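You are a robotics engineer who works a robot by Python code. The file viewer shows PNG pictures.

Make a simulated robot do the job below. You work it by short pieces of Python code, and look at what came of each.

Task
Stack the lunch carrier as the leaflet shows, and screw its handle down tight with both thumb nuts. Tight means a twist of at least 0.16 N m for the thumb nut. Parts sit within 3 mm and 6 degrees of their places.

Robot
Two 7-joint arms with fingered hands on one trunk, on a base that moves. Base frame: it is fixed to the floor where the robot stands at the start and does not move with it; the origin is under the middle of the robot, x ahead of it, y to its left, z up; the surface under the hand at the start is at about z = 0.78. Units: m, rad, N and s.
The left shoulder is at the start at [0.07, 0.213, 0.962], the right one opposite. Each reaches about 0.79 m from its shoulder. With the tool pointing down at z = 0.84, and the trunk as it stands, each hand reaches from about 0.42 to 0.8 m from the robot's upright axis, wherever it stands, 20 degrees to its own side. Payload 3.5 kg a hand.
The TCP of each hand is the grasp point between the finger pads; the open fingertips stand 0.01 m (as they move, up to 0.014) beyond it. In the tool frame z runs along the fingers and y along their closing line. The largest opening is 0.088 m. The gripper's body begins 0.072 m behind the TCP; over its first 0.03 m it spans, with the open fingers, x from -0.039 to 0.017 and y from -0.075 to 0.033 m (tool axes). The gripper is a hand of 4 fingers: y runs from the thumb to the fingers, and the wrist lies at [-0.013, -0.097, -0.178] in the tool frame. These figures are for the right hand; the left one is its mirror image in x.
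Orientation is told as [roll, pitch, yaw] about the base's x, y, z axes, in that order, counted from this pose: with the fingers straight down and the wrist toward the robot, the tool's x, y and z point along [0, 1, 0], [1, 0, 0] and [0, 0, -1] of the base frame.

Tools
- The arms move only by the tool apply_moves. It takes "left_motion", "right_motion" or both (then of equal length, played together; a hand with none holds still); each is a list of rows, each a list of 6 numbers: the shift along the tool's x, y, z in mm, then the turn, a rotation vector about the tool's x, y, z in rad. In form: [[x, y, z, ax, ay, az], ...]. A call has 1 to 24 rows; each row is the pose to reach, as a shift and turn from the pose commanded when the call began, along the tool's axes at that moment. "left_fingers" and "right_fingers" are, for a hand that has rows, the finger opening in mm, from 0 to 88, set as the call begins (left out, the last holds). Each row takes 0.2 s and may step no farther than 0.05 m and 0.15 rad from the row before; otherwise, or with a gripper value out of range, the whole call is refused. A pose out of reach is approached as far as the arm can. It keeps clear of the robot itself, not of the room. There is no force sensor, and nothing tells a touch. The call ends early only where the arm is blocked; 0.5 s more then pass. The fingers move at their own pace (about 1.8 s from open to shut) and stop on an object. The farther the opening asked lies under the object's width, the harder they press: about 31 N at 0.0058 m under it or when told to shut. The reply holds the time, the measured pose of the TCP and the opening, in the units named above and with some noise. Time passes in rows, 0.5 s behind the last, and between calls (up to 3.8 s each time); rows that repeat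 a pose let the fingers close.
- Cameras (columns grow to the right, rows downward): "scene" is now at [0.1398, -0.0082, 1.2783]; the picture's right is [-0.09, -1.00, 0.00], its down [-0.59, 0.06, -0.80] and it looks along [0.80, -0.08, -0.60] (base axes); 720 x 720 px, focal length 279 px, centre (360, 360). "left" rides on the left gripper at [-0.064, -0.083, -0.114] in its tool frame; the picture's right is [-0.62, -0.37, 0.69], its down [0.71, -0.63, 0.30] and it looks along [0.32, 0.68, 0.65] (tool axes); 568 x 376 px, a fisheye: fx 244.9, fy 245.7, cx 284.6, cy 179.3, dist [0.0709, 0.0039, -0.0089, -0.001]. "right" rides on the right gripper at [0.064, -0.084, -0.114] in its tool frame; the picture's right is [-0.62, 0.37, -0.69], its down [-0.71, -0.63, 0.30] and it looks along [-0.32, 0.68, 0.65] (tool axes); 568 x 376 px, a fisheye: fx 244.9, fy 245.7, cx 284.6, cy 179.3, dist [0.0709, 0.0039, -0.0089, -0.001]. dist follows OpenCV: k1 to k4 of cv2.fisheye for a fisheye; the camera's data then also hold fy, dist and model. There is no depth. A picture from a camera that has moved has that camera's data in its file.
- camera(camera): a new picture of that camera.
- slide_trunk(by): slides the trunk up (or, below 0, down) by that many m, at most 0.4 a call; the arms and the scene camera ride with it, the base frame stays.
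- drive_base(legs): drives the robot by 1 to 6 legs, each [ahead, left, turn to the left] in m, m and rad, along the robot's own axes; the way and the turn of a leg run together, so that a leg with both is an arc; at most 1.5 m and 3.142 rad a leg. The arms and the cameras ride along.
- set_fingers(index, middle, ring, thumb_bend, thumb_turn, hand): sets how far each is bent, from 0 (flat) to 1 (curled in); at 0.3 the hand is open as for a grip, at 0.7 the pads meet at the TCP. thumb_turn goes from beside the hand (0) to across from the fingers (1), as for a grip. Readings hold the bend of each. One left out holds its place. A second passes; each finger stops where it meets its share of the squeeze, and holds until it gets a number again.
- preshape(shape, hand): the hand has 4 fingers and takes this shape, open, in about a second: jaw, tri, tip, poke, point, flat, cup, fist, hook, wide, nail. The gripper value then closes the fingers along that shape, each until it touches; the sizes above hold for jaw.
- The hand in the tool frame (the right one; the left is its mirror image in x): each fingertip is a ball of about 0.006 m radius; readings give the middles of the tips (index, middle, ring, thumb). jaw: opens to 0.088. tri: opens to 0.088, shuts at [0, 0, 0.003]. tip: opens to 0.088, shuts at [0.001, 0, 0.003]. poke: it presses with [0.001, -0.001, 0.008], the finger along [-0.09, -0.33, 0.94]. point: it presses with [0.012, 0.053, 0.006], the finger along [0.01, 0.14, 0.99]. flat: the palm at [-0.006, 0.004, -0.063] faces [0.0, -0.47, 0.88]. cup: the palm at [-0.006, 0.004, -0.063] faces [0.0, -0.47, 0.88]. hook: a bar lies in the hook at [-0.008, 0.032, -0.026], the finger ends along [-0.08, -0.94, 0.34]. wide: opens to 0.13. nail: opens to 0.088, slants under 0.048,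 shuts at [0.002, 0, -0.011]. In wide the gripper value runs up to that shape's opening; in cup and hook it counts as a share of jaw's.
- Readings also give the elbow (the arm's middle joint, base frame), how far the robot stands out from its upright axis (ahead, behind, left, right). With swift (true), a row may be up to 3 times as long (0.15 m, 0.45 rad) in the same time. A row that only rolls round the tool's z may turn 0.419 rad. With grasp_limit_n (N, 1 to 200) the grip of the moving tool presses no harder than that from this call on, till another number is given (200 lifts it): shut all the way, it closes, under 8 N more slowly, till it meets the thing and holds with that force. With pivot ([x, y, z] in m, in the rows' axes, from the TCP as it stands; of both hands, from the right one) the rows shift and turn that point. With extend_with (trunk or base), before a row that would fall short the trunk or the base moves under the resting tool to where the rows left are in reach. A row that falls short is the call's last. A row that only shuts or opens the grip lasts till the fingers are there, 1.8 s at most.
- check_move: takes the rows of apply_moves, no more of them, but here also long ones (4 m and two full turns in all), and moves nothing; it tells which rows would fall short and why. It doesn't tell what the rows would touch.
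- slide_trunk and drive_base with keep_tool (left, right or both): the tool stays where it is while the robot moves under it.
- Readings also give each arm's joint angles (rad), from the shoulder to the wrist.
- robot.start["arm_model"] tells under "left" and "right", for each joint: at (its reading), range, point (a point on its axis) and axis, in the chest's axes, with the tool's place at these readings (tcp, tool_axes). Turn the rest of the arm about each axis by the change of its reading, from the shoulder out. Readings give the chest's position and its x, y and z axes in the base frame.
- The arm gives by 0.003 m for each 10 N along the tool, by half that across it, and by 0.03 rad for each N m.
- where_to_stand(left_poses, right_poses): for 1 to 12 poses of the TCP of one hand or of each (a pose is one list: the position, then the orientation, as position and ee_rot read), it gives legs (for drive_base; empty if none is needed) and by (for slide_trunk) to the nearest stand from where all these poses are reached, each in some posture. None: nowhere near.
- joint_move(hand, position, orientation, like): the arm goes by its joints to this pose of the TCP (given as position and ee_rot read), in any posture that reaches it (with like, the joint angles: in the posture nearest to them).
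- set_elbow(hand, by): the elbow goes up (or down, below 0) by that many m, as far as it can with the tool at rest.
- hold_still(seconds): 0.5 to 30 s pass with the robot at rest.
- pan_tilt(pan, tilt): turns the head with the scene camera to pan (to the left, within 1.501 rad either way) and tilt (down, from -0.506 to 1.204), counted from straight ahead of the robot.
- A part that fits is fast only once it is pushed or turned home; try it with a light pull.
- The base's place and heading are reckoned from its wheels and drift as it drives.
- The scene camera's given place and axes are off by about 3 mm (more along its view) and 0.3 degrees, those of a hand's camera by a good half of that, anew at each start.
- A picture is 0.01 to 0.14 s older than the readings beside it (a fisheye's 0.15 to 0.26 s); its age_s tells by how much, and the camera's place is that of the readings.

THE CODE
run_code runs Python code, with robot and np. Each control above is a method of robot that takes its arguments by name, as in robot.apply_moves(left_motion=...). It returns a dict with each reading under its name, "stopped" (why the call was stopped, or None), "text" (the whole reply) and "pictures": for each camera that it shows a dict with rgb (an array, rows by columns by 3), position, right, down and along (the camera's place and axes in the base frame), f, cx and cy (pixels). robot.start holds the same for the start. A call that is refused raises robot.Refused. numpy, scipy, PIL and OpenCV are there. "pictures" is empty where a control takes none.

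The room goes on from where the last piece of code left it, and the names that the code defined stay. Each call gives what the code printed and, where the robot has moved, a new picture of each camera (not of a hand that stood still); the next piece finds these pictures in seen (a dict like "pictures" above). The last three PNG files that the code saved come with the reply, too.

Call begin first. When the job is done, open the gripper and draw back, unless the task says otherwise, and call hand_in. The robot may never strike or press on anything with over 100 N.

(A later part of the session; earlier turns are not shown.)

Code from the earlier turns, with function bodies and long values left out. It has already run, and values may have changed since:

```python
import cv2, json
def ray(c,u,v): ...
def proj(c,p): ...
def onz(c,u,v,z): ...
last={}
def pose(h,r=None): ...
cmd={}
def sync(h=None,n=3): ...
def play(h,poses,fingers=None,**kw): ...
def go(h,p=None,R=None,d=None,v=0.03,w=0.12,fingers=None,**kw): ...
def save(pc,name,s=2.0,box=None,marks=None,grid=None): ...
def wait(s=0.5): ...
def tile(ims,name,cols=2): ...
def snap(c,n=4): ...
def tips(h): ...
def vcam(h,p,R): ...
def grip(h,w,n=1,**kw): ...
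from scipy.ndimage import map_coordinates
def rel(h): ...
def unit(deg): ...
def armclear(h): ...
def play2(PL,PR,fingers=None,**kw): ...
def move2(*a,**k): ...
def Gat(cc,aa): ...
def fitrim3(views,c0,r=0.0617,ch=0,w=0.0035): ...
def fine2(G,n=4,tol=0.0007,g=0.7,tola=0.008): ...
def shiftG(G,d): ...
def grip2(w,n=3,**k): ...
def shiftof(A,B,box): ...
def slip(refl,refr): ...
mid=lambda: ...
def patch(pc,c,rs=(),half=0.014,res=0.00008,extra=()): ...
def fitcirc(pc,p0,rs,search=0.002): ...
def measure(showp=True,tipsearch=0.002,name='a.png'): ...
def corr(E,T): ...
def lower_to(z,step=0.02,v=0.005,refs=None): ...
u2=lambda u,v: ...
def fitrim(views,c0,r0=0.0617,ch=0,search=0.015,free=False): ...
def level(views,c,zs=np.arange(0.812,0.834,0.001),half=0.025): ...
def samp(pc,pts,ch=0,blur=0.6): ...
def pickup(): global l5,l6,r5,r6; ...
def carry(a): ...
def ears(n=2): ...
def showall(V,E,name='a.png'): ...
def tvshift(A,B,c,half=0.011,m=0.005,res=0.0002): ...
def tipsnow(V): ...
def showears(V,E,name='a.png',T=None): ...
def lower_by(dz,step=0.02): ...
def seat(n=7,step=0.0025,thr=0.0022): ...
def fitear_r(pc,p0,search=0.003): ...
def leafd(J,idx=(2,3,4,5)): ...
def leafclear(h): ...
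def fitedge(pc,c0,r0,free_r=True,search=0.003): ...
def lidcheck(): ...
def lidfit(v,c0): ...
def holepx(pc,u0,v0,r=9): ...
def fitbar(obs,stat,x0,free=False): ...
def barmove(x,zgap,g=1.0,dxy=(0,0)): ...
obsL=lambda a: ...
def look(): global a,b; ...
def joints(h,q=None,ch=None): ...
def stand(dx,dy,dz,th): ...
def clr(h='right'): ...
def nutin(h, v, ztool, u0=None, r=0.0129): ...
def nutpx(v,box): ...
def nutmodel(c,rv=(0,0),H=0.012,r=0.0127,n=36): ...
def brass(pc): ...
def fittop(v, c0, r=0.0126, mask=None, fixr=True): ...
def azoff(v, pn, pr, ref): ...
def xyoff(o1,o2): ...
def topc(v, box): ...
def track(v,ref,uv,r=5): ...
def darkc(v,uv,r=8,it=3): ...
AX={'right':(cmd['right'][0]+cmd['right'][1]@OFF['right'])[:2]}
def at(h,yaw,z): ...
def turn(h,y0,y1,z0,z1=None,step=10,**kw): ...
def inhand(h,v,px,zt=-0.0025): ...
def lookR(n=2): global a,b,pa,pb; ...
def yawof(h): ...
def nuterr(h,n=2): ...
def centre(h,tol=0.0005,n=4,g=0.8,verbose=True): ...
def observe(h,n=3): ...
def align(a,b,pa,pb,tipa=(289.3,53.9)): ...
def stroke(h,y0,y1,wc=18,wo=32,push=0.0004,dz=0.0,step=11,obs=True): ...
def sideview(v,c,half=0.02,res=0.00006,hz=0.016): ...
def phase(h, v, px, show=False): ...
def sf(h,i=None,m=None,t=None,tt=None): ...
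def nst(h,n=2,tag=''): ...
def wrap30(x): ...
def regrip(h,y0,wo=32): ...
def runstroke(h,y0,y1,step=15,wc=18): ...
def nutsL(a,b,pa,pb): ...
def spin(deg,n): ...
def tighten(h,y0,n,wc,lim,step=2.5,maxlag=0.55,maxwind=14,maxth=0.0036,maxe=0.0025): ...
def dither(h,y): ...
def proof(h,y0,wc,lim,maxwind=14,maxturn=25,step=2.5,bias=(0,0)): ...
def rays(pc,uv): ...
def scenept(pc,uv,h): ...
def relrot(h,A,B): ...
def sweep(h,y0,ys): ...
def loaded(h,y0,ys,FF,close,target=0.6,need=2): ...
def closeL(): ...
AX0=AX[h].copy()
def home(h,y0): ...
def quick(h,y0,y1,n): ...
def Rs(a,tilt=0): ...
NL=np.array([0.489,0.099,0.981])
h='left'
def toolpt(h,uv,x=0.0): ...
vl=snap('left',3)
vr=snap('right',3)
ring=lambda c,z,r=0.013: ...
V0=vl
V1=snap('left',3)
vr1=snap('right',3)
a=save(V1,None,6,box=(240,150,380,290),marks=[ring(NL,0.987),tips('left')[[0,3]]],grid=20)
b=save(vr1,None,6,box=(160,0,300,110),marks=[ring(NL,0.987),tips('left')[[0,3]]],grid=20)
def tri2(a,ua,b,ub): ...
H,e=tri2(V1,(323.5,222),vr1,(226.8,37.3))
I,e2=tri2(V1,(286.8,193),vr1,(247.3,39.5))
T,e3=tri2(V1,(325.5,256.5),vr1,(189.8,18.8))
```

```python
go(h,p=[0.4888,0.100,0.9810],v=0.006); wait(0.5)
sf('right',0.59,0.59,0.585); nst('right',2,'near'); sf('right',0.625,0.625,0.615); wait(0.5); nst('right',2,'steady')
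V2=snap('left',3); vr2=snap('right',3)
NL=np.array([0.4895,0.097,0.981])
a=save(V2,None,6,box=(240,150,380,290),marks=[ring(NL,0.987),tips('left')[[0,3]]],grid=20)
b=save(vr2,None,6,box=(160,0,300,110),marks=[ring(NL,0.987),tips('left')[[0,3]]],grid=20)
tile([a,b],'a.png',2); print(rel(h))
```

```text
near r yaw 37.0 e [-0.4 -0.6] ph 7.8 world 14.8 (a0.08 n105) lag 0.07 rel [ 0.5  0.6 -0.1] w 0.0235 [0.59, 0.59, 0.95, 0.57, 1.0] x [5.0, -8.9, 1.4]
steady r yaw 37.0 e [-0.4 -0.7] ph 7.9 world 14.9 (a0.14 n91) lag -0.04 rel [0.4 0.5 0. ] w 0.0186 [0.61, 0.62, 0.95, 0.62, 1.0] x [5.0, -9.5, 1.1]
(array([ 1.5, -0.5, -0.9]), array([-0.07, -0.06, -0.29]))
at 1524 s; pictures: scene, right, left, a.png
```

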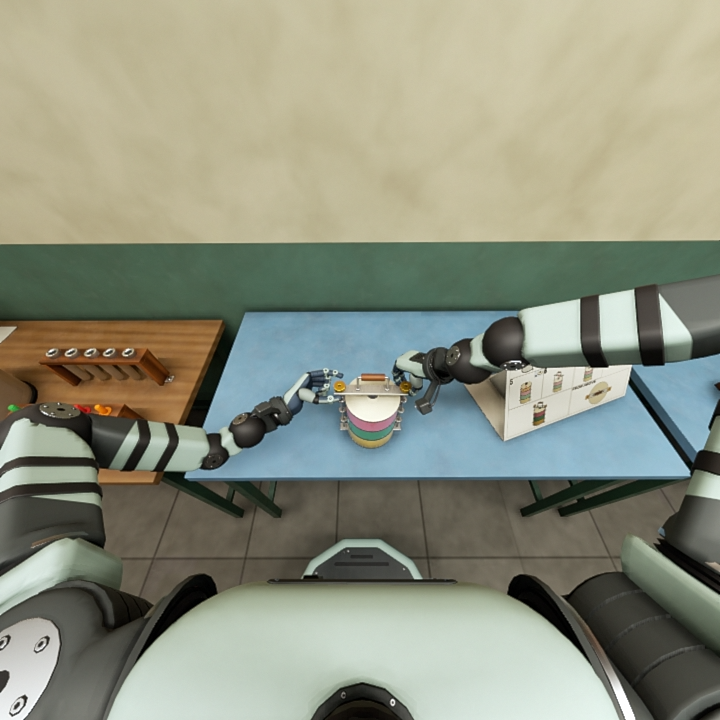

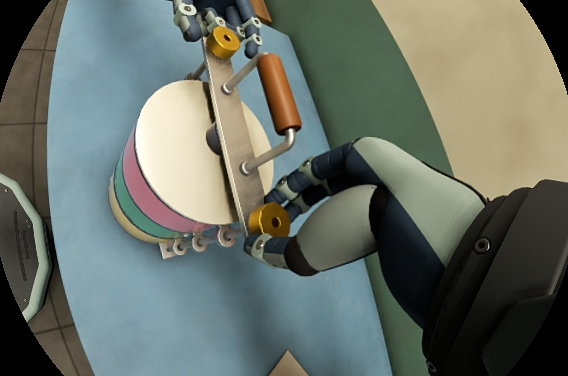

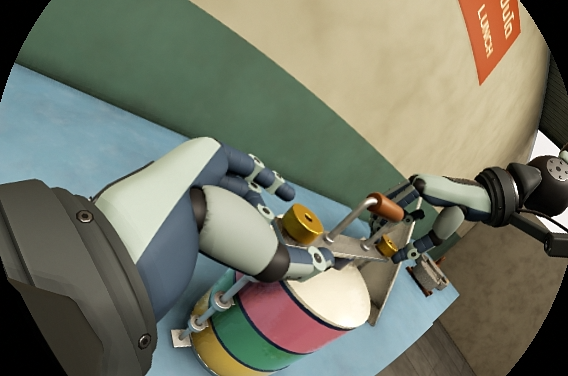

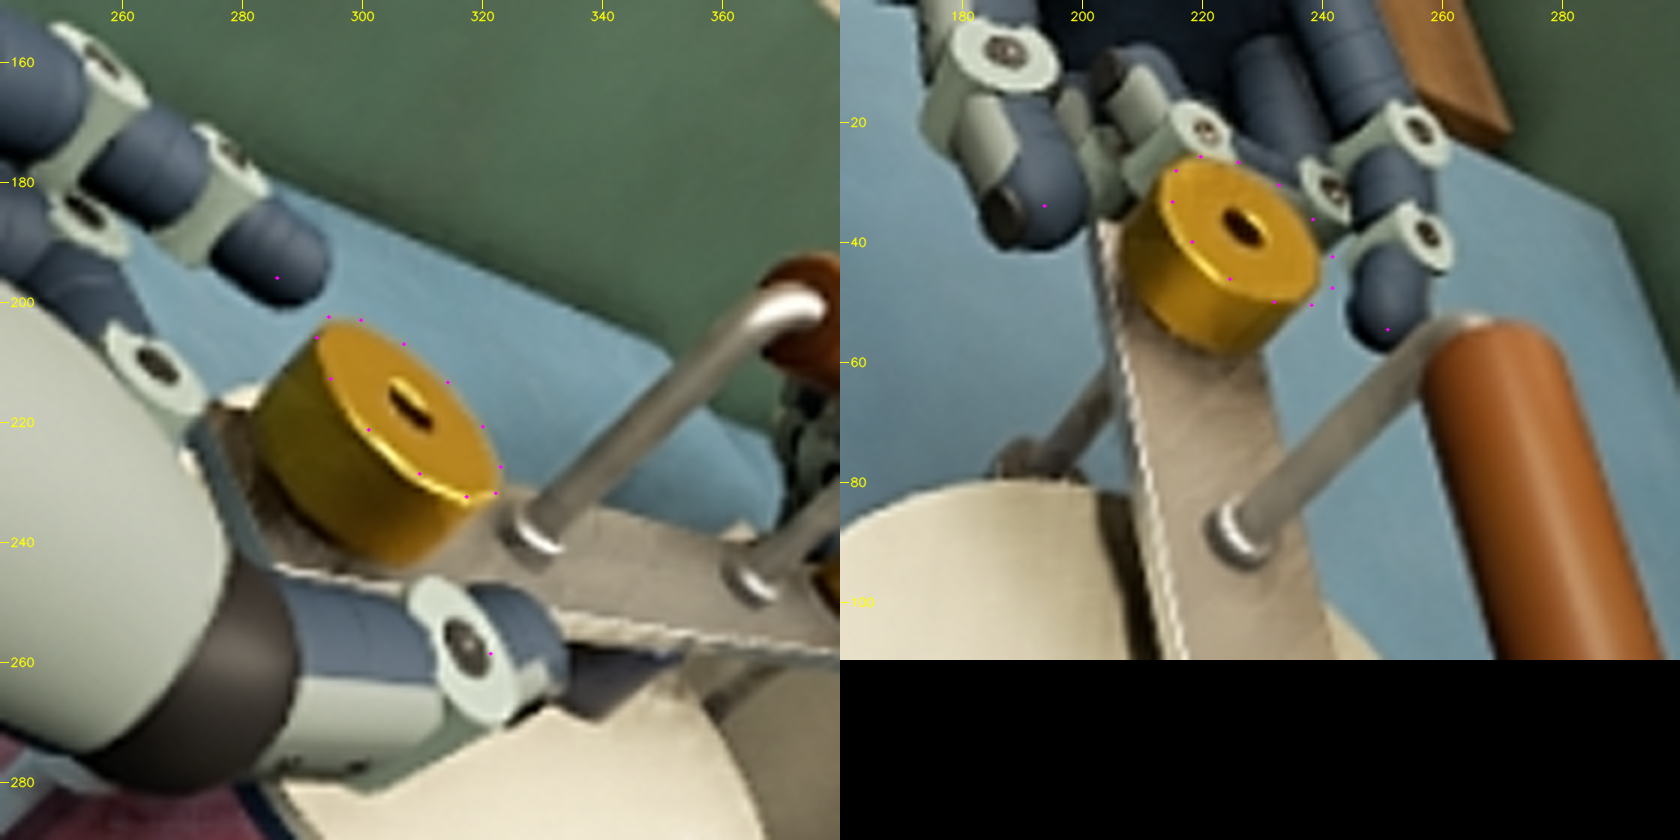

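```python
PV=np.array([0.4888,0.097,0.981]); AXtop=AX0.copy(); AX['left']=PV[:2].copy()
def ats(a):
    R=Rs(a); return PV-R@np.array([0,0,0.003]),R
def aof(): 
    z=cmd['left'][1][:,2]; return np.degrees(np.arctan2(z[1],z[0]))
def turns(a1,step=3,**kw):
    a0=aof(); n=int(max(1,np.ceil(abs(a1-a0)/step))); return play('left',[ats(a0+(a1-a0)*i/n) for i in range(1,n+1)],**kw)
PS=np.array([308.,217.5])
def holec(v):
    g=v['rgb'].astype(np.float32); 
    return darkc(v,PS,6)
def sphase(v):
    px=holec(v)
    vv=dict(vcam('left',np.zeros(3),Rs(-90))); vv['rgb']=v['rgb']
    zt=0.0058; c=onz(vv,px[0],px[1],zt); d=(c-np.array(vv['position']))[:2]; az=np.arctan2(d[1],d[0])
    g=cv2.GaussianBlur(v['rgb'].astype(np.float32),(0,0),0.5); B=(g[...,0]+g[...,1])/2-g[...,2]
    rr=np.arange(0.008,0.0185,0.0001); TH=[];RR=[]
    for th in az+np.radians(np.arange(-88,89,1.5)):
        uv=proj(vv,np.c_[c[0]+rr*np.cos(th),c[1]+rr*np.sin(th),0*rr+zt]); s=map_coordinates(B,[uv[:,1],uv[:,0]],order=3,prefilter=False)
        if s[:8].min()<40 or s[-8:].mean()>20: continue
        gr=np.clip(-np.gradient(s),0,None)**2; TH.append(th); RR.append((gr*rr).sum()/gr.sum())
    TH,RR=map(np.array,(TH,RR))
    A=np.c_[np.ones(len(TH)),np.cos(TH),np.sin(TH),np.cos(2*TH),np.sin(2*TH),np.cos(3*TH),np.sin(3*TH),np.cos(12*TH),np.sin(12*TH)]; w=np.ones(len(TH)); reg=np.diag([1e-3,.02,.02,.1,.1,.2,.2,0,0])
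    for _ in range(4):
        x=np.linalg.solve((A*w[:,None]).T@A+reg**2,(A*w[:,None]).T@(RR-0.0128)); r=RR-0.0128-A@x; w=1/(1+(r/0.0002)**2)
    return round(np.degrees(np.arctan2(x[-1],x[-2]))/12%30,1),round(np.hypot(x[-1],x[-2])*1000,3),len(TH),px,(c[:2]*1000).round(1)
A0=-81; AS=A0-1.5*np.arange(1,13)
def ssweep():
    turns(A0+3,5); turns(A0); wait(0.5); out=[]
    for a in AS:
        play('left',[ats(a)]); wait(0.5); v=snap('left',2); out.append((rel('left')[1][2],v))
    return out
S1=ssweep(); S2=ssweep()
for k,a in enumerate(AS):
    p1,p2=sphase(S1[k][1]),sphase(S2[k][1]); rr_=relrot('left',S1[k][1],S2[k][1])
    print(a,'read',S1[k][0],S2[k][0],'cam',rr_[0].round(2),rr_[1].round(1),'world ph',round((p1[0]+a+90)%30,1),round((p2[0]+a+90)%30,1),p1[1:])
```

```text
-82.5 read -0.22 0.01 cam [0.02 0.   0.22] [ 0.5  0.1 -0.2] world ph 1.6 1.8 (np.float64(0.116), 116, array([308.29, 216.67]), array([-3.4,  0. ]))
-84.0 read -0.1 0.07 cam [-0.09 -0.01  0.17] [1.1 1.3 0.4] world ph 0.4 2.9 (np.float64(0.074), 114, array([308.85, 217.17]), array([-3.8, -0.3]))
-85.5 read -0.2 0.03 cam [0.   0.01 0.19] [ 0.7  0.3 -0.2] world ph 2.1 29.8 (np.float64(0.097), 112, array([308.04, 217.76]), array([-4.7,  1.1]))
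-87.0 read -0.13 -0.02 cam [-0.08  0.    0.15] [1.  1.6 0.5] world ph 1.6 1.2 (np.float64(0.057), 113, array([307.79, 217.37]), array([-4.3,  1.2]))
-88.5 read -0.13 0.05 cam [-0.07  0.3   0.15] [0.4 1.  0.3] world ph 3.8 3.1 (np.float64(0.081), 118, array([307.59, 217.27]), array([-4.3,  1.3]))
-90.0 read -0.17 0.06 cam [-0.05  0.25  0.16] [0.8 0.8 0.3] world ph 3.1 2.5 (np.float64(0.057), 118, array([308.78, 217.25]), array([-3.9, -0.1]))
-91.5 read 0.07 -0.1 cam [0.03 0.22 0.02] [0.6 0.2 0.3] world ph 3.2 1.0 (np.float64(0.085), 118, array([308.38, 217.24]), array([-4. ,  0.3]))
-93.0 read 0.08 -0.15 cam [ 0.04  0.26 -0.04] [0.9 0.6 0.8] world ph 6.7 27.6 (np.float64(0.05), 118, array([308.96, 217.35]), array([-3.9, -0.3]))
-94.5 read 0.03 -0.08 cam [ 0.01 -0.18  0.09] [0.6 0.4 1.5] world ph 27.2 28.9 (np.float64(0.033), 118, array([308.75, 217.5 ]), array([-4.2,  0.1]))
-96.0 read 0.04 -0.13 cam [ 0.1  -0.22  0.13] [ 0.1 -0.5  0.6] world ph 26.9 29.7 (np.float64(0.074), 118, array([308.46, 217.08]), array([-3.8,  0.1]))
-97.5 read 0.05 -0.12 cam [-0.27 -0.31  0.04] [-1.  -0.2 -0.1] world ph 0.8 0.6 (np.float64(0.099), 118, array([308.13, 217.79]), array([-4.7,  1. ]))
-99.0 read -0.05 -0.11 cam [-0.33 -0.21  0.13] [-0.4 -1.6  1.2] world ph 2.8 3.5 (np.float64(0.177), 110, array([309.09, 217.76]), array([-4.3, -0.1]))
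at 1552 s; pictures: scene, left
```

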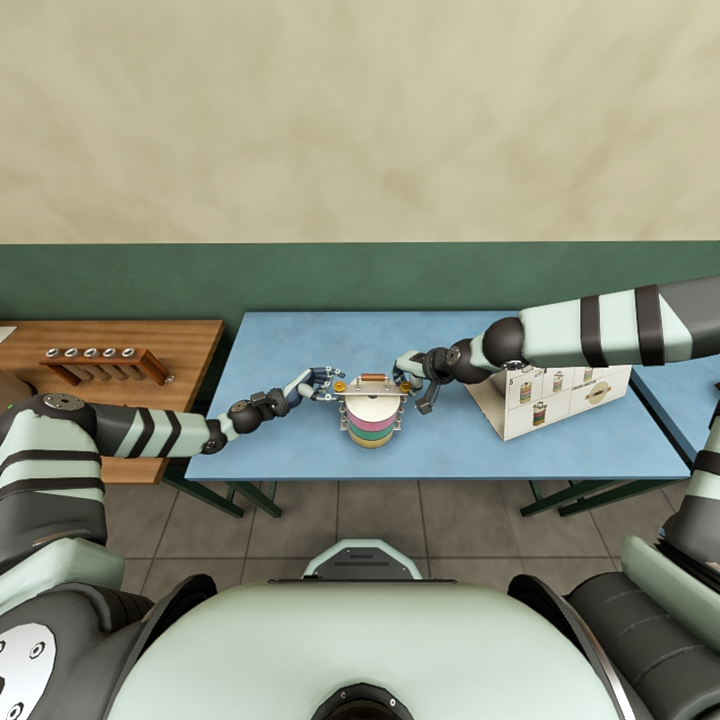

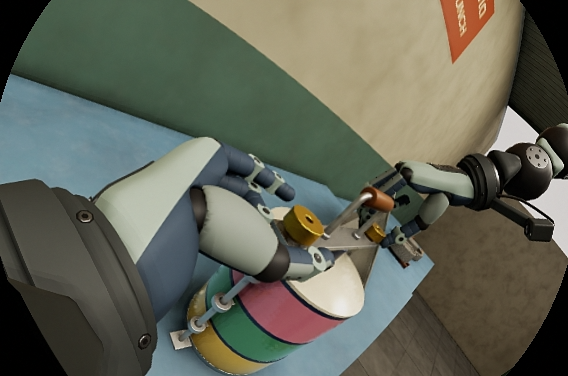

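```python
def sst(tag='',n=2):
    v=snap('left',n); p=sphase(v); T=(np.array(last['left_fingertips'])*1000).round(1); r=rel('left')
    print(tag,'a %.1f'%aof(),'world ph %.1f (a%.2f)'%((p[0]+aof()+90)%30,p[1]),'px',p[3],'rel',r[0],r[1],'w',last['left_width'],last['left_bend'][0],last['left_bend'][3:],'I',T[0].tolist(),'T',T[3].tolist())
    return v
turns(A0+3,5); turns(A0); grip('left',31,4); wait(0.5); va=sst('31'); ra=snap('right',2)
grip('left',21,5,grasp_limit_n=8); wait(0.5); vb=sst('8N'); rb=snap('right',2)
tile([save(v,None,7,box=(255,165,355,275)) for v in (va,vb)]+[save(v,None,7,box=(175,0,275,80)) for v in (ra,rb)],'a.png',2)
```

```text
31 a -81.0 world ph 2.4 (a0.14) px [308.48 218.98] rel [ 2.2  0.8 -0.7] [-0.39  0.17  0.11] w 0.0303 0.55 [0.57, 1.0] I [-0.3, 22.4, 3.1] T [-0.1, -22.3, 3.7]
8N a -81.0 world ph 1.7 (a0.09) px [307.85 218.09] rel [0.6 0.2 1. ] [-0.39  0.17  0.11] w 0.0243 0.61 [0.59, 1.0] I [-1.0, 15.8, 2.8] T [0.2, -17.7, 1.9]
at 1558 s; pictures: scene, left, a.png
```

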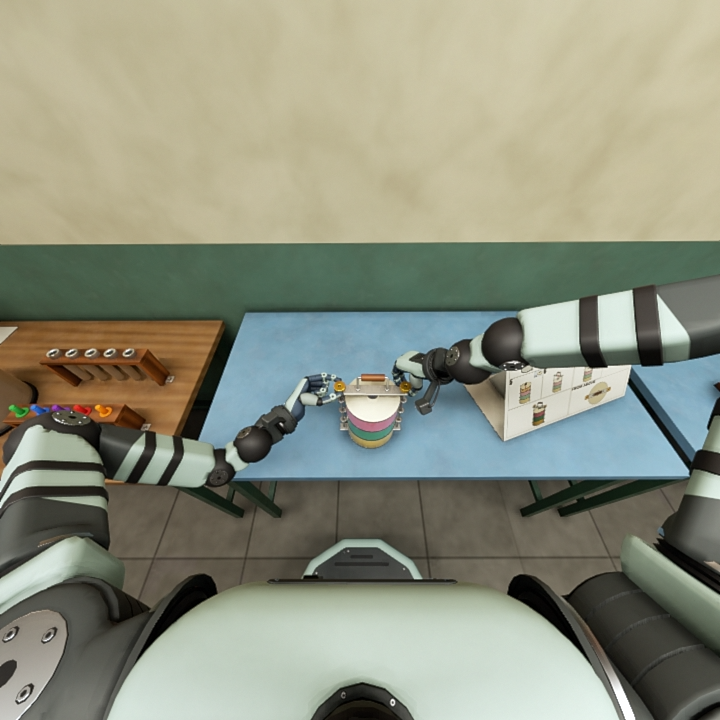

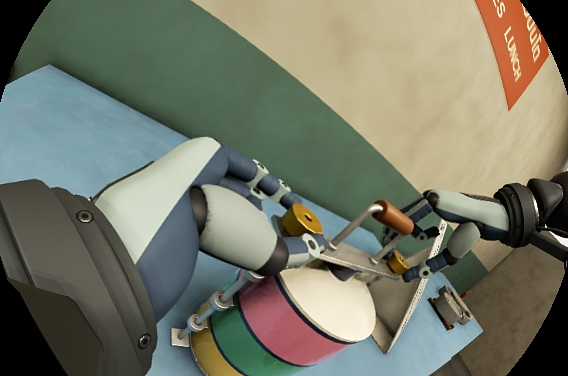

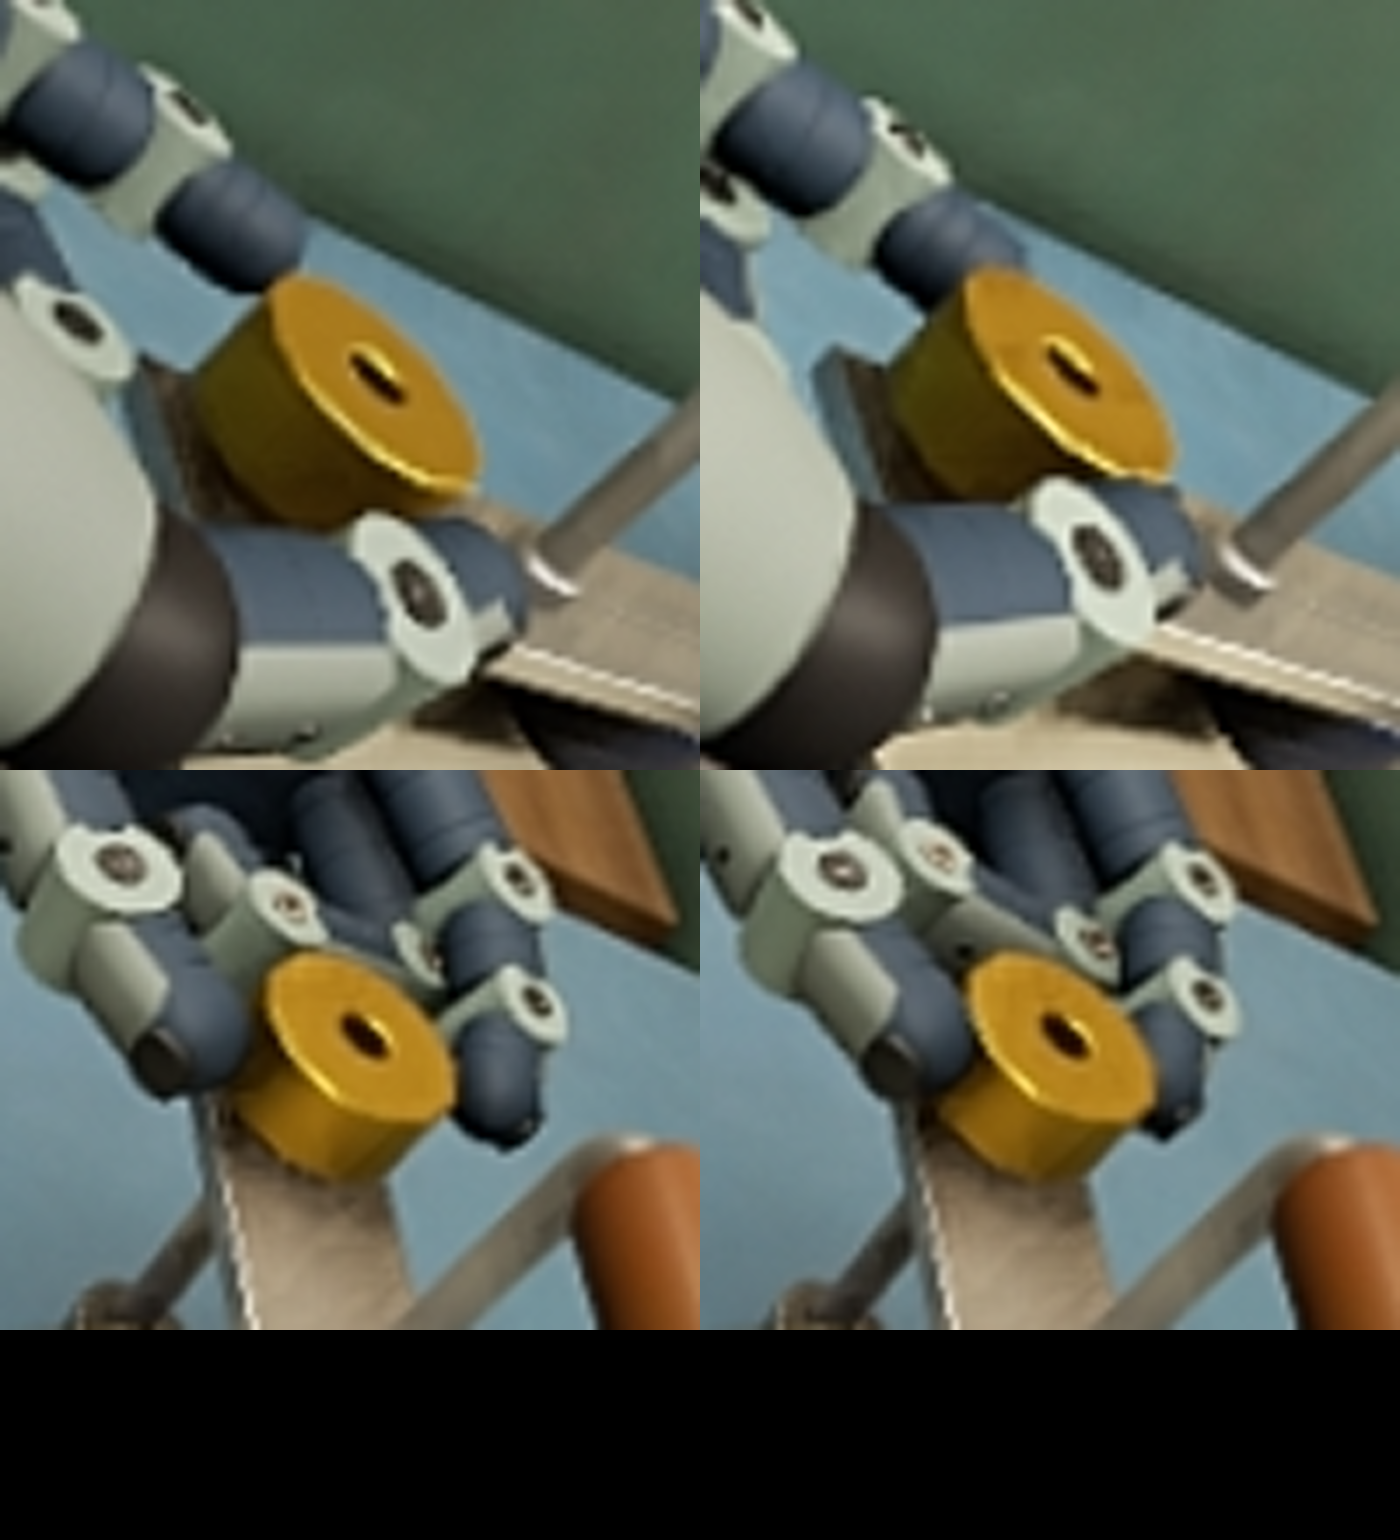

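```python
def sload(target=0.55,need=2,nmax=12):
    v0=sst('shut'); T0=np.array(last['left_fingertips'])[[0,3]]; px0=holec(v0); rec=[]; ims=[v0]; rims=[snap('right',1)]
    for k,a in enumerate(AS[:nmax]):
        play('left',[ats(a)]); wait(0.5); v=snap('left',2); ims.append(v); rims.append(snap('right',1))
        cam=np.mean([relrot('left',S[k][1],v)[0] for S in (S1,S2)],0); rl=rel('left')[1][2]-np.mean([S[k][0] for S in (S1,S2)])
        p=sphase(v); T=np.array(last['left_fingertips'])[[0,3]]
        rec.append((A0-a,cam[2],rl))
        print('turn %4.1f give cam'%(A0-a),cam.round(2),'read %.2f -> %.2f N m'%(rl,np.radians(cam[2])/0.03),'world ph %.1f (a%.2f)'%((p[0]+a+90)%30,p[1]),'px',(p[3]-px0).round(1),'w',last['left_width'],(T*1000).round(1).tolist())
        if len(rec)>=need and np.mean([r[1] for r in rec[-need:]])>target: print('enough twist'); break
        if np.abs(T-T0)[:,0].max()>0.003 or np.linalg.norm(p[3]-px0)>4.5 or np.abs(T-T0)[:,1].max()>0.005: print('grip gives'); break
    return rec,ims,rims
grip('left',17,5,grasp_limit_n=20); wait(0.5)
try:
    rec,ims,rims=sload()
finally:
    grip('left',33,4)
wait(0.5); va=sst('open',4)
tile([save(v,None,4,box=(260,170,350,270)) for v in ims+[va]],'a.png',5)
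tile([save(v,None,4,box=(180,0,270,80)) for v in rims+[snap('right',1)]],'b.png',5)
```

```text
shut a -81.0 world ph 0.1 (a0.10) px [308.02 217.56] rel [0.5 0.2 0.8] [-0.41  0.28  0.11] w 0.021 0.62 [0.6, 1.0] I [-1.2, 14.6, 3.8] T [0.3, -16.4, 1.9]
turn  1.5 give cam [-0.23 -0.03  0.08] read 0.11 -> 0.05 N m world ph 28.6 (a0.10) px [0.  0.1] w 0.0212 [[-1.2, 14.6, 3.8], [0.3, -16.4, 1.9]]
turn  3.0 give cam [-0.17  0.04  0.09] read -0.03 -> 0.05 N m world ph 1.8 (a0.02) px [0.3 0.1] w 0.0206 [[-2.0, 13.4, 2.7], [-0.5, -17.2, 1.9]]
turn  4.5 give cam [0.03 0.1  0.24] read 0.23 -> 0.14 N m world ph 27.9 (a0.09) px [ 1.3 -1. ] w 0.0181 [[-6.3, -0.7, -1.5], [-2.0, -0.8, -2.4]]
grip gives
Traceback (most recent call last):
  File "code210", line 17, in <module>
    wait(0.5); va=sst('open',4)
                  ~~~^^^^^^^^^^
  File "code209", line 2, in sst
    v=snap('left',n); p=sphase(v); T=(np.array(last['left_fingertips'])*1000).round(1); r=rel('left')
                        ~~~~~~^^^
  File "code208", line 25, in sphase
    x=np.linalg.solve((A*w[:,None]).T@A+reg**2,(A*w[:,None]).T@(RR-0.0128)); r=RR-0.0128-A@x; w=1/(1+(r/0.0002)**2)
numpy.linalg.LinAlgError: Singular matrix
at 1565 s; pictures: scene, left
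```

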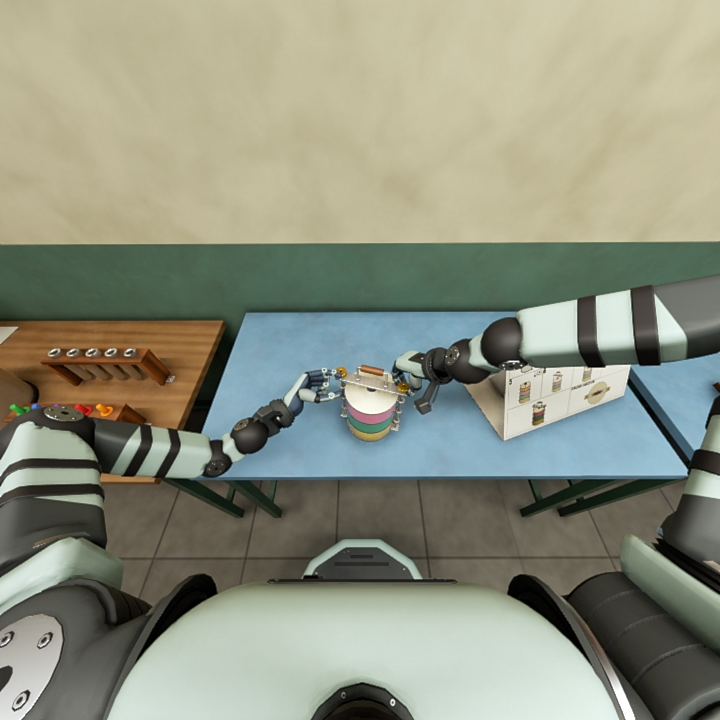

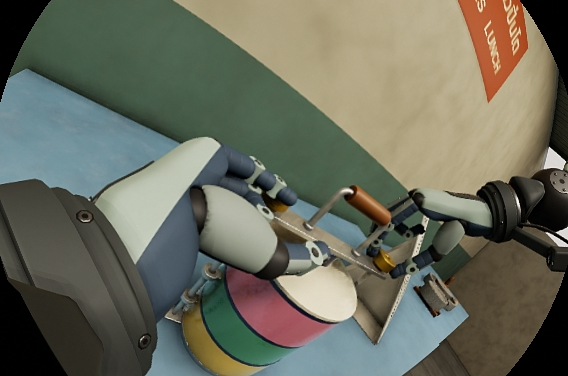

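```python
vs=snap('scene',3); vl=snap('left',3); vr=snap('right',3)
tile([save(vs,None,6,box=(290,340,450,470)),save(vl,None,3,box=(150,110,470,376))],'a.png',2)
save(vr,'b.png',3,box=(80,0,400,300))
tile([save(v,None,5,box=(250,160,360,280)) for v in ims]+[save(v,None,5,box=(170,0,280,90)) for v in rims],'c.png',4)
print(rel('left'),rel('right'),last['left_bend'],last['right_bend'],(np.array(last['left_fingertips'])*1000).round(1).tolist(),(np.array(last['right_fingertips'])*1000).round(1).tolist())
```

```text
(array([1.2, 1.9, 9.2]), array([-0.94, -1.34,  0.01])) (array([-1.2,  2.5,  1.2]), array([-0.02,  0.13, -0.04])) [0.54, 0.93, 0.95, 0.55, 1.0] [0.58, 0.63, 0.95, 0.62, 1.0] [[-0.2, 23.9, 3.9], [7.0, -2.9, -39.6], [21.5, -5.9, -46.8], [0.0, -22.9, 3.2]] [[5.2, 17.6, 3.8], [-9.7, 13.8, 3.1], [-21.0, -6.6, -46.4], [1.2, -15.7, 3.8]]
at 1565 s; pictures: a.png, b.png
```

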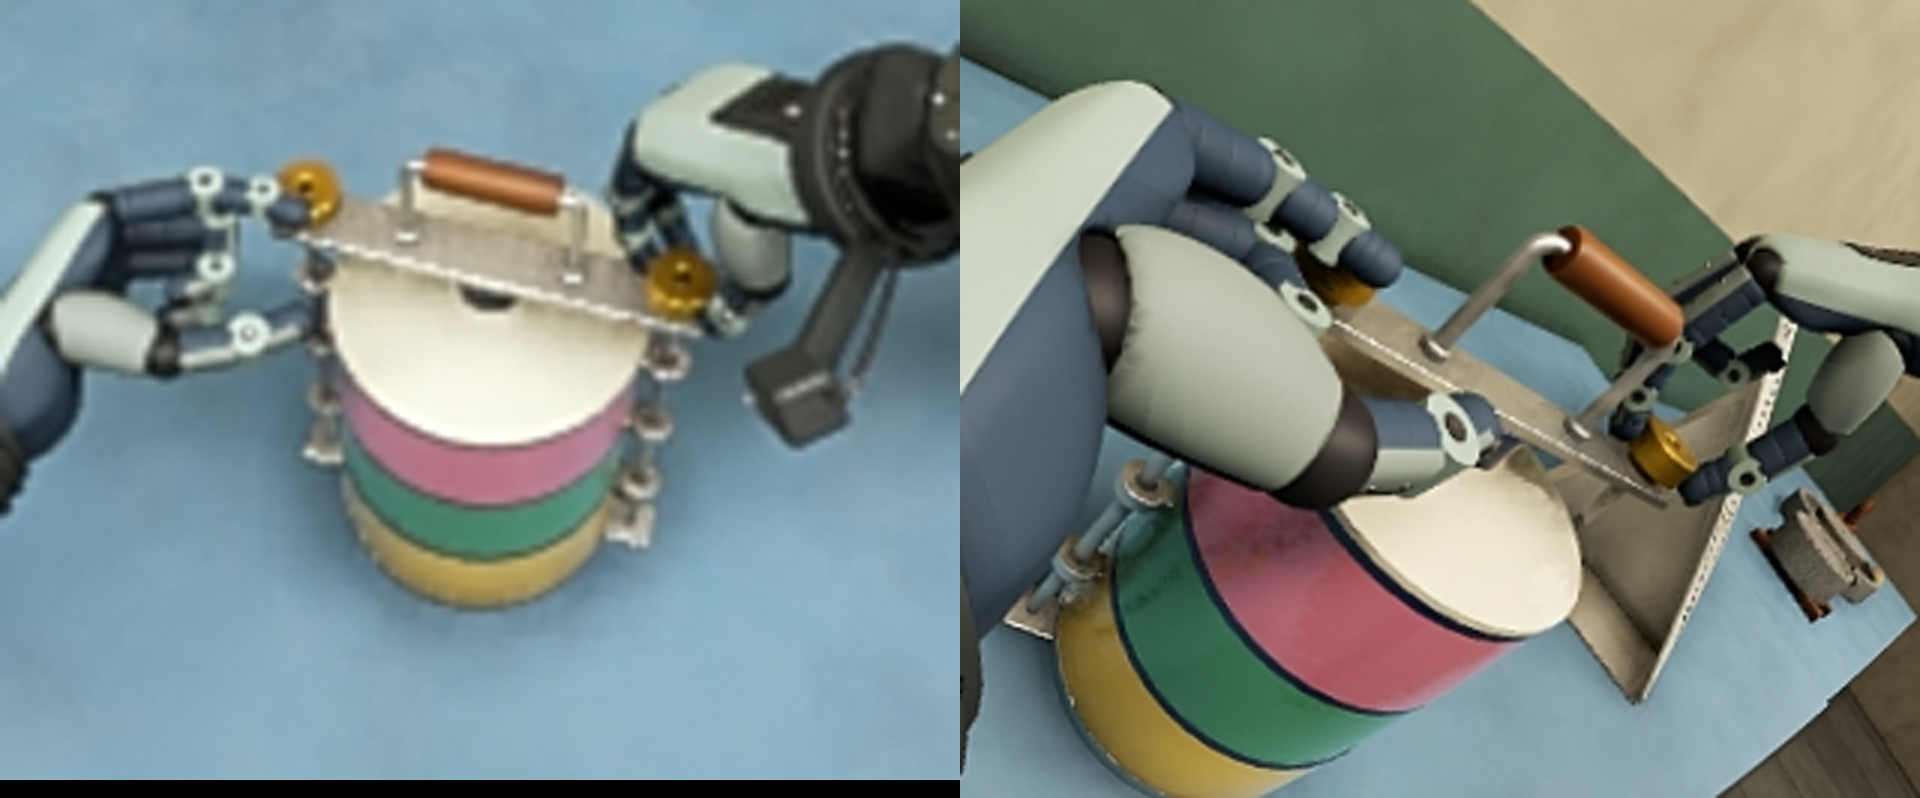

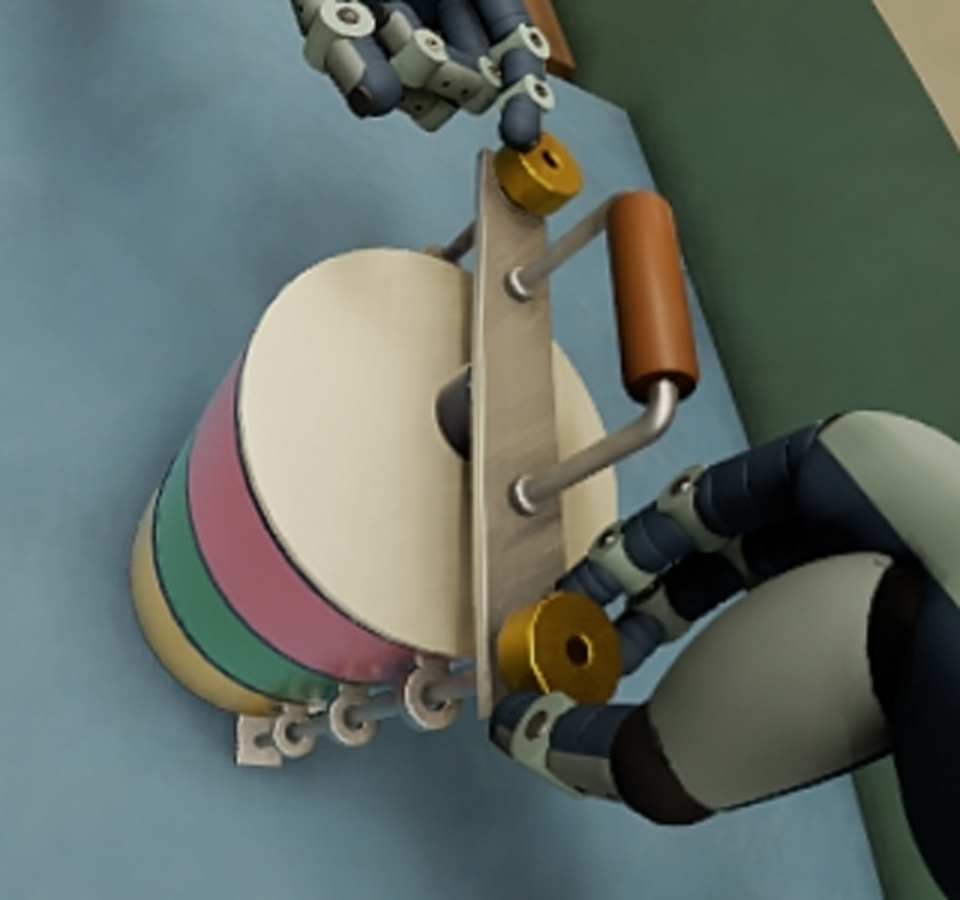

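```python
for i in range(2):
    wait(0.5); print(rel('left'),rel('right'),last['chest position'])
print(cmd['left'][0],pose('left')[0])
vl=snap('left',3); vr=snap('right',3)
tile([save(v,None,3.5,box=(250,160,360,280)) for v in ims]+[save(v,None,3.5,box=(170,0,280,90)) for v in rims],'a.png',4)
tile([save(vl,None,7,box=(230,140,350,260)),save(vr,None,7,box=(180,0,300,100))],'b.png',2)
```

```text
(array([1.2, 1.9, 9.3]), array([-0.88, -1.33,  0.02])) (array([-1.2,  2.5,  1.2]), array([-0.02,  0.13, -0.04])) [0.2834, 0.2485, 1.2039]
(array([0.1, 1.8, 9.3]), array([-0.88, -1.33,  0.02])) (array([-1.2,  2.4,  1.2]), array([-0.02,  0.13, -0.04])) [0.2835, 0.2483, 1.2039]
[0.4886 0.1    0.981 ] [0.4887 0.1018 0.9903]
at 1566 s; pictures: scene, a.png, b.png
```

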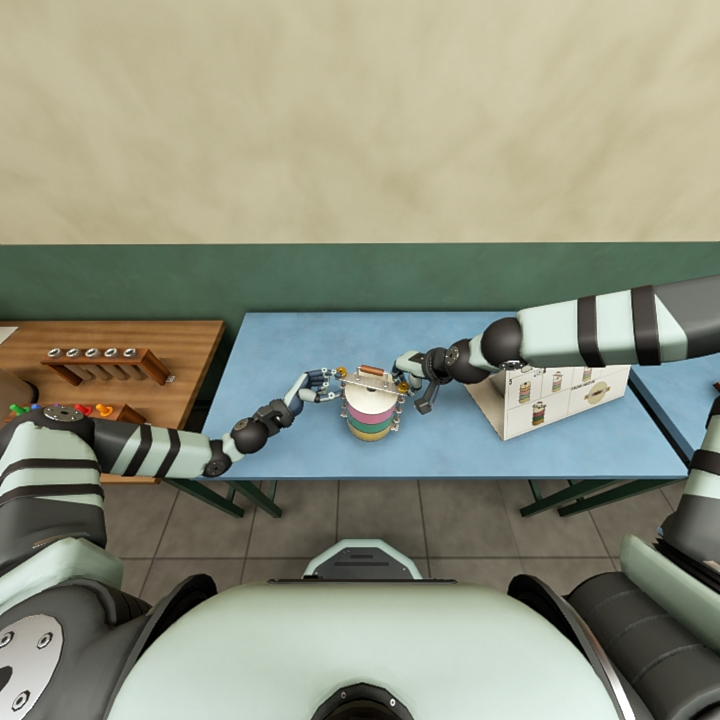

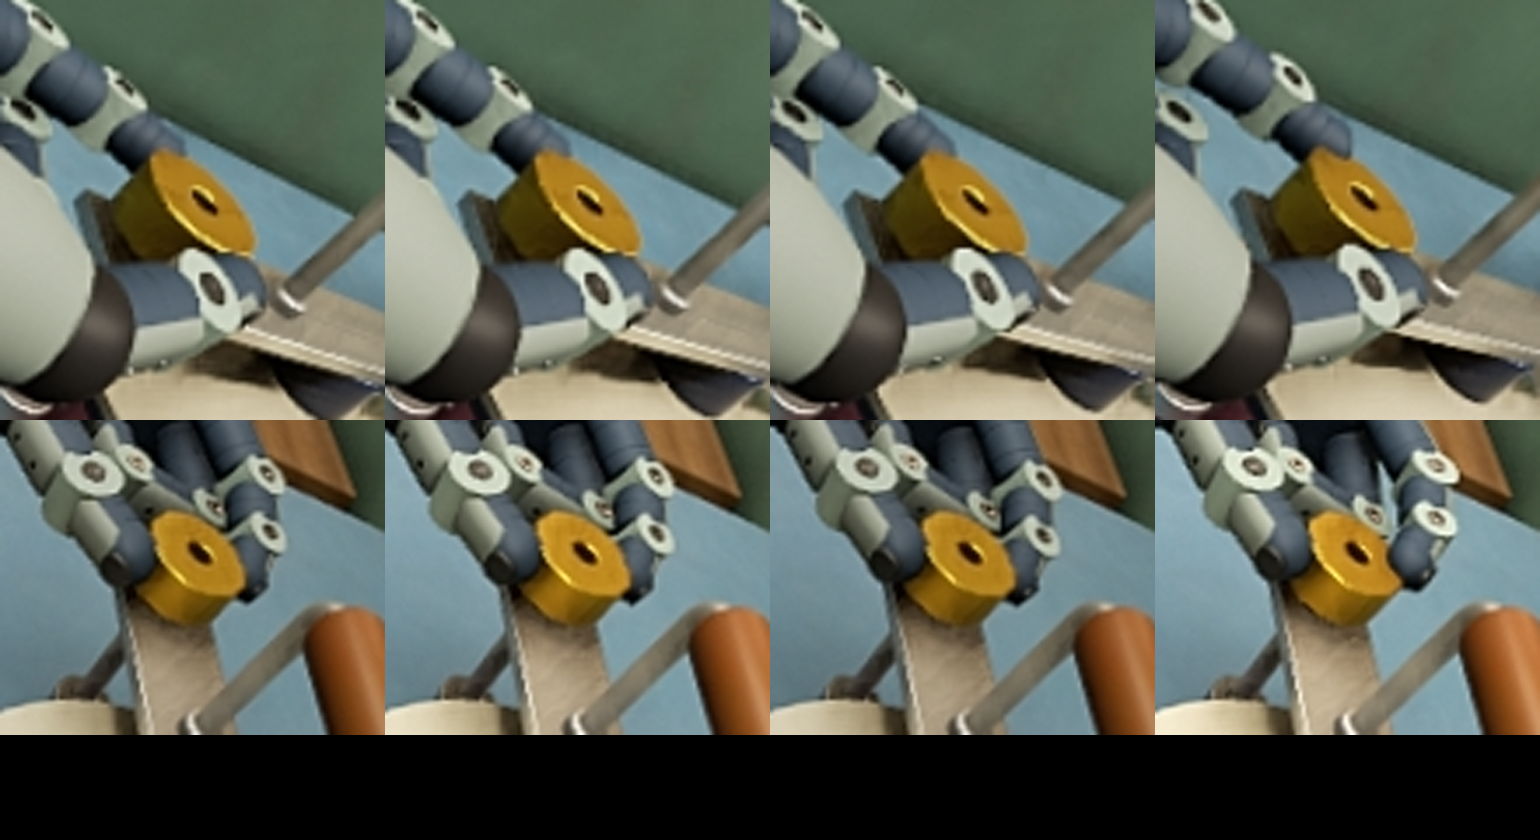

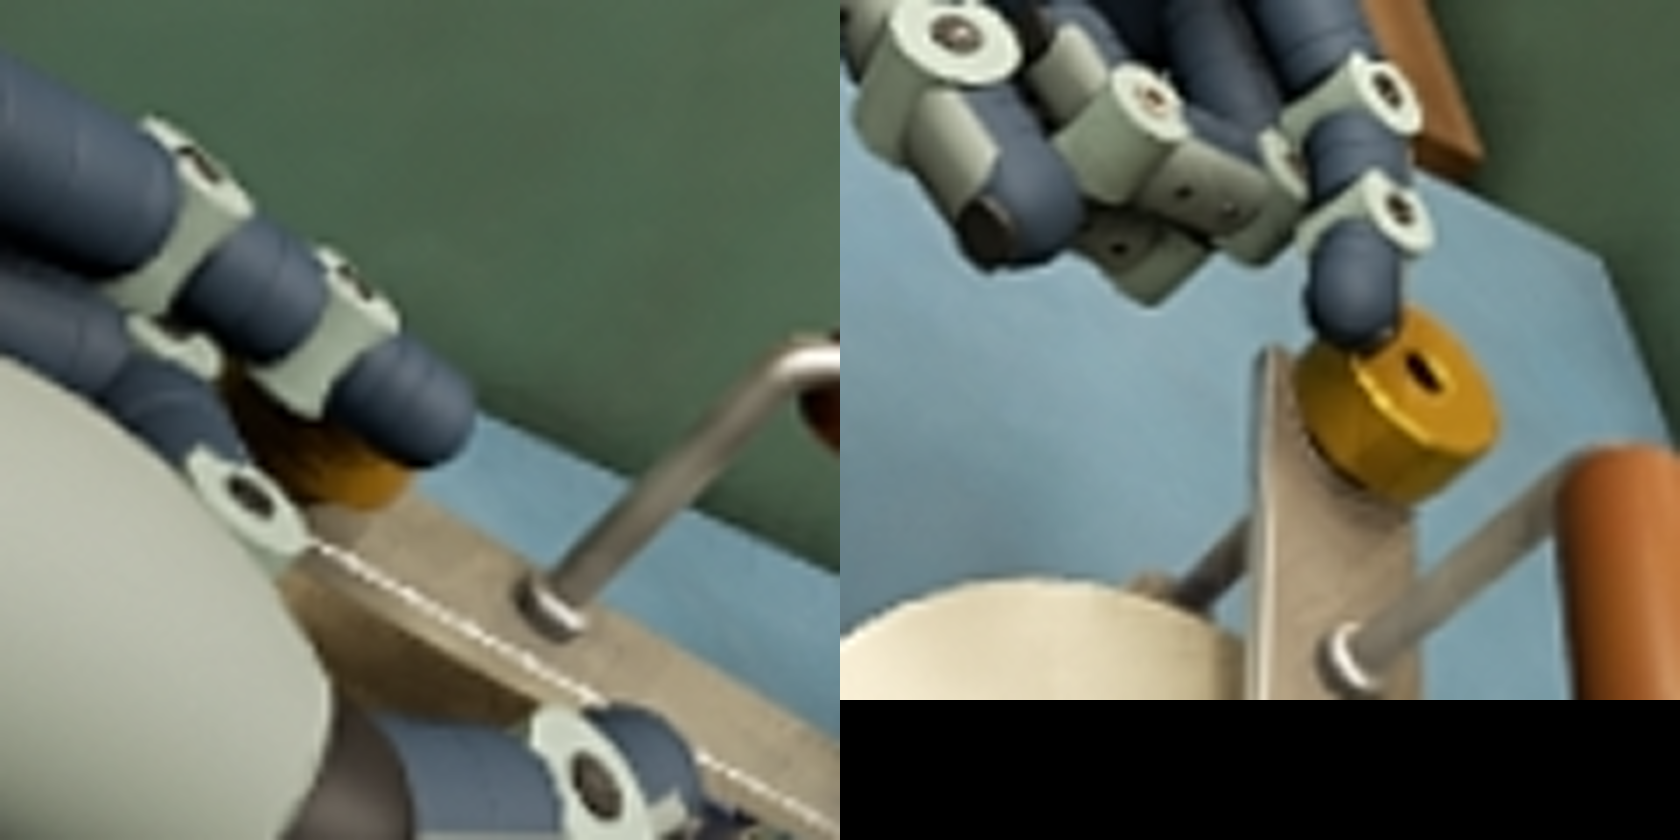

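```python
sync('left',2)
go('left',d=[0,0.002,0.012],v=0.004); print(rel('left')); go('left',d=[0,0.06,0.015],v=0.012); wait(1.0); print(rel('left'),rel('right'),last['chest position'])
vs=snap('scene',3); vl=snap('left',3); vr=snap('right',3)
tile([save(vs,None,6,box=(290,340,450,470)),save(vl,None,4,box=(190,170,440,376))],'a.png',2)
save(vr,'b.png',3,box=(80,0,400,300),grid=20)
nst('right',2,'r')
```

```text
(array([ 2.1, -1.2, -8.9]), array([0.81, 1.39, 0.07]))
(array([ 2.2, -1.5, -6.9]), array([0.92, 1.45, 0.07])) (array([1.2, 2.1, 0.8]), array([-0.09,  0.22,  0.07])) [0.2857, 0.2455, 1.2041]
r r yaw 37.0 e [5.4 0.2] ph 22.5 world 29.5 (a0.12 n81) lag 0.07 rel [1.2 2.1 0.8] w 0.0192 [0.58, 0.62, 0.95, 0.63, 1.0] x [3.9, -8.7, 0.1]
at 1571 s; pictures: scene, left, a.png, b.png
```

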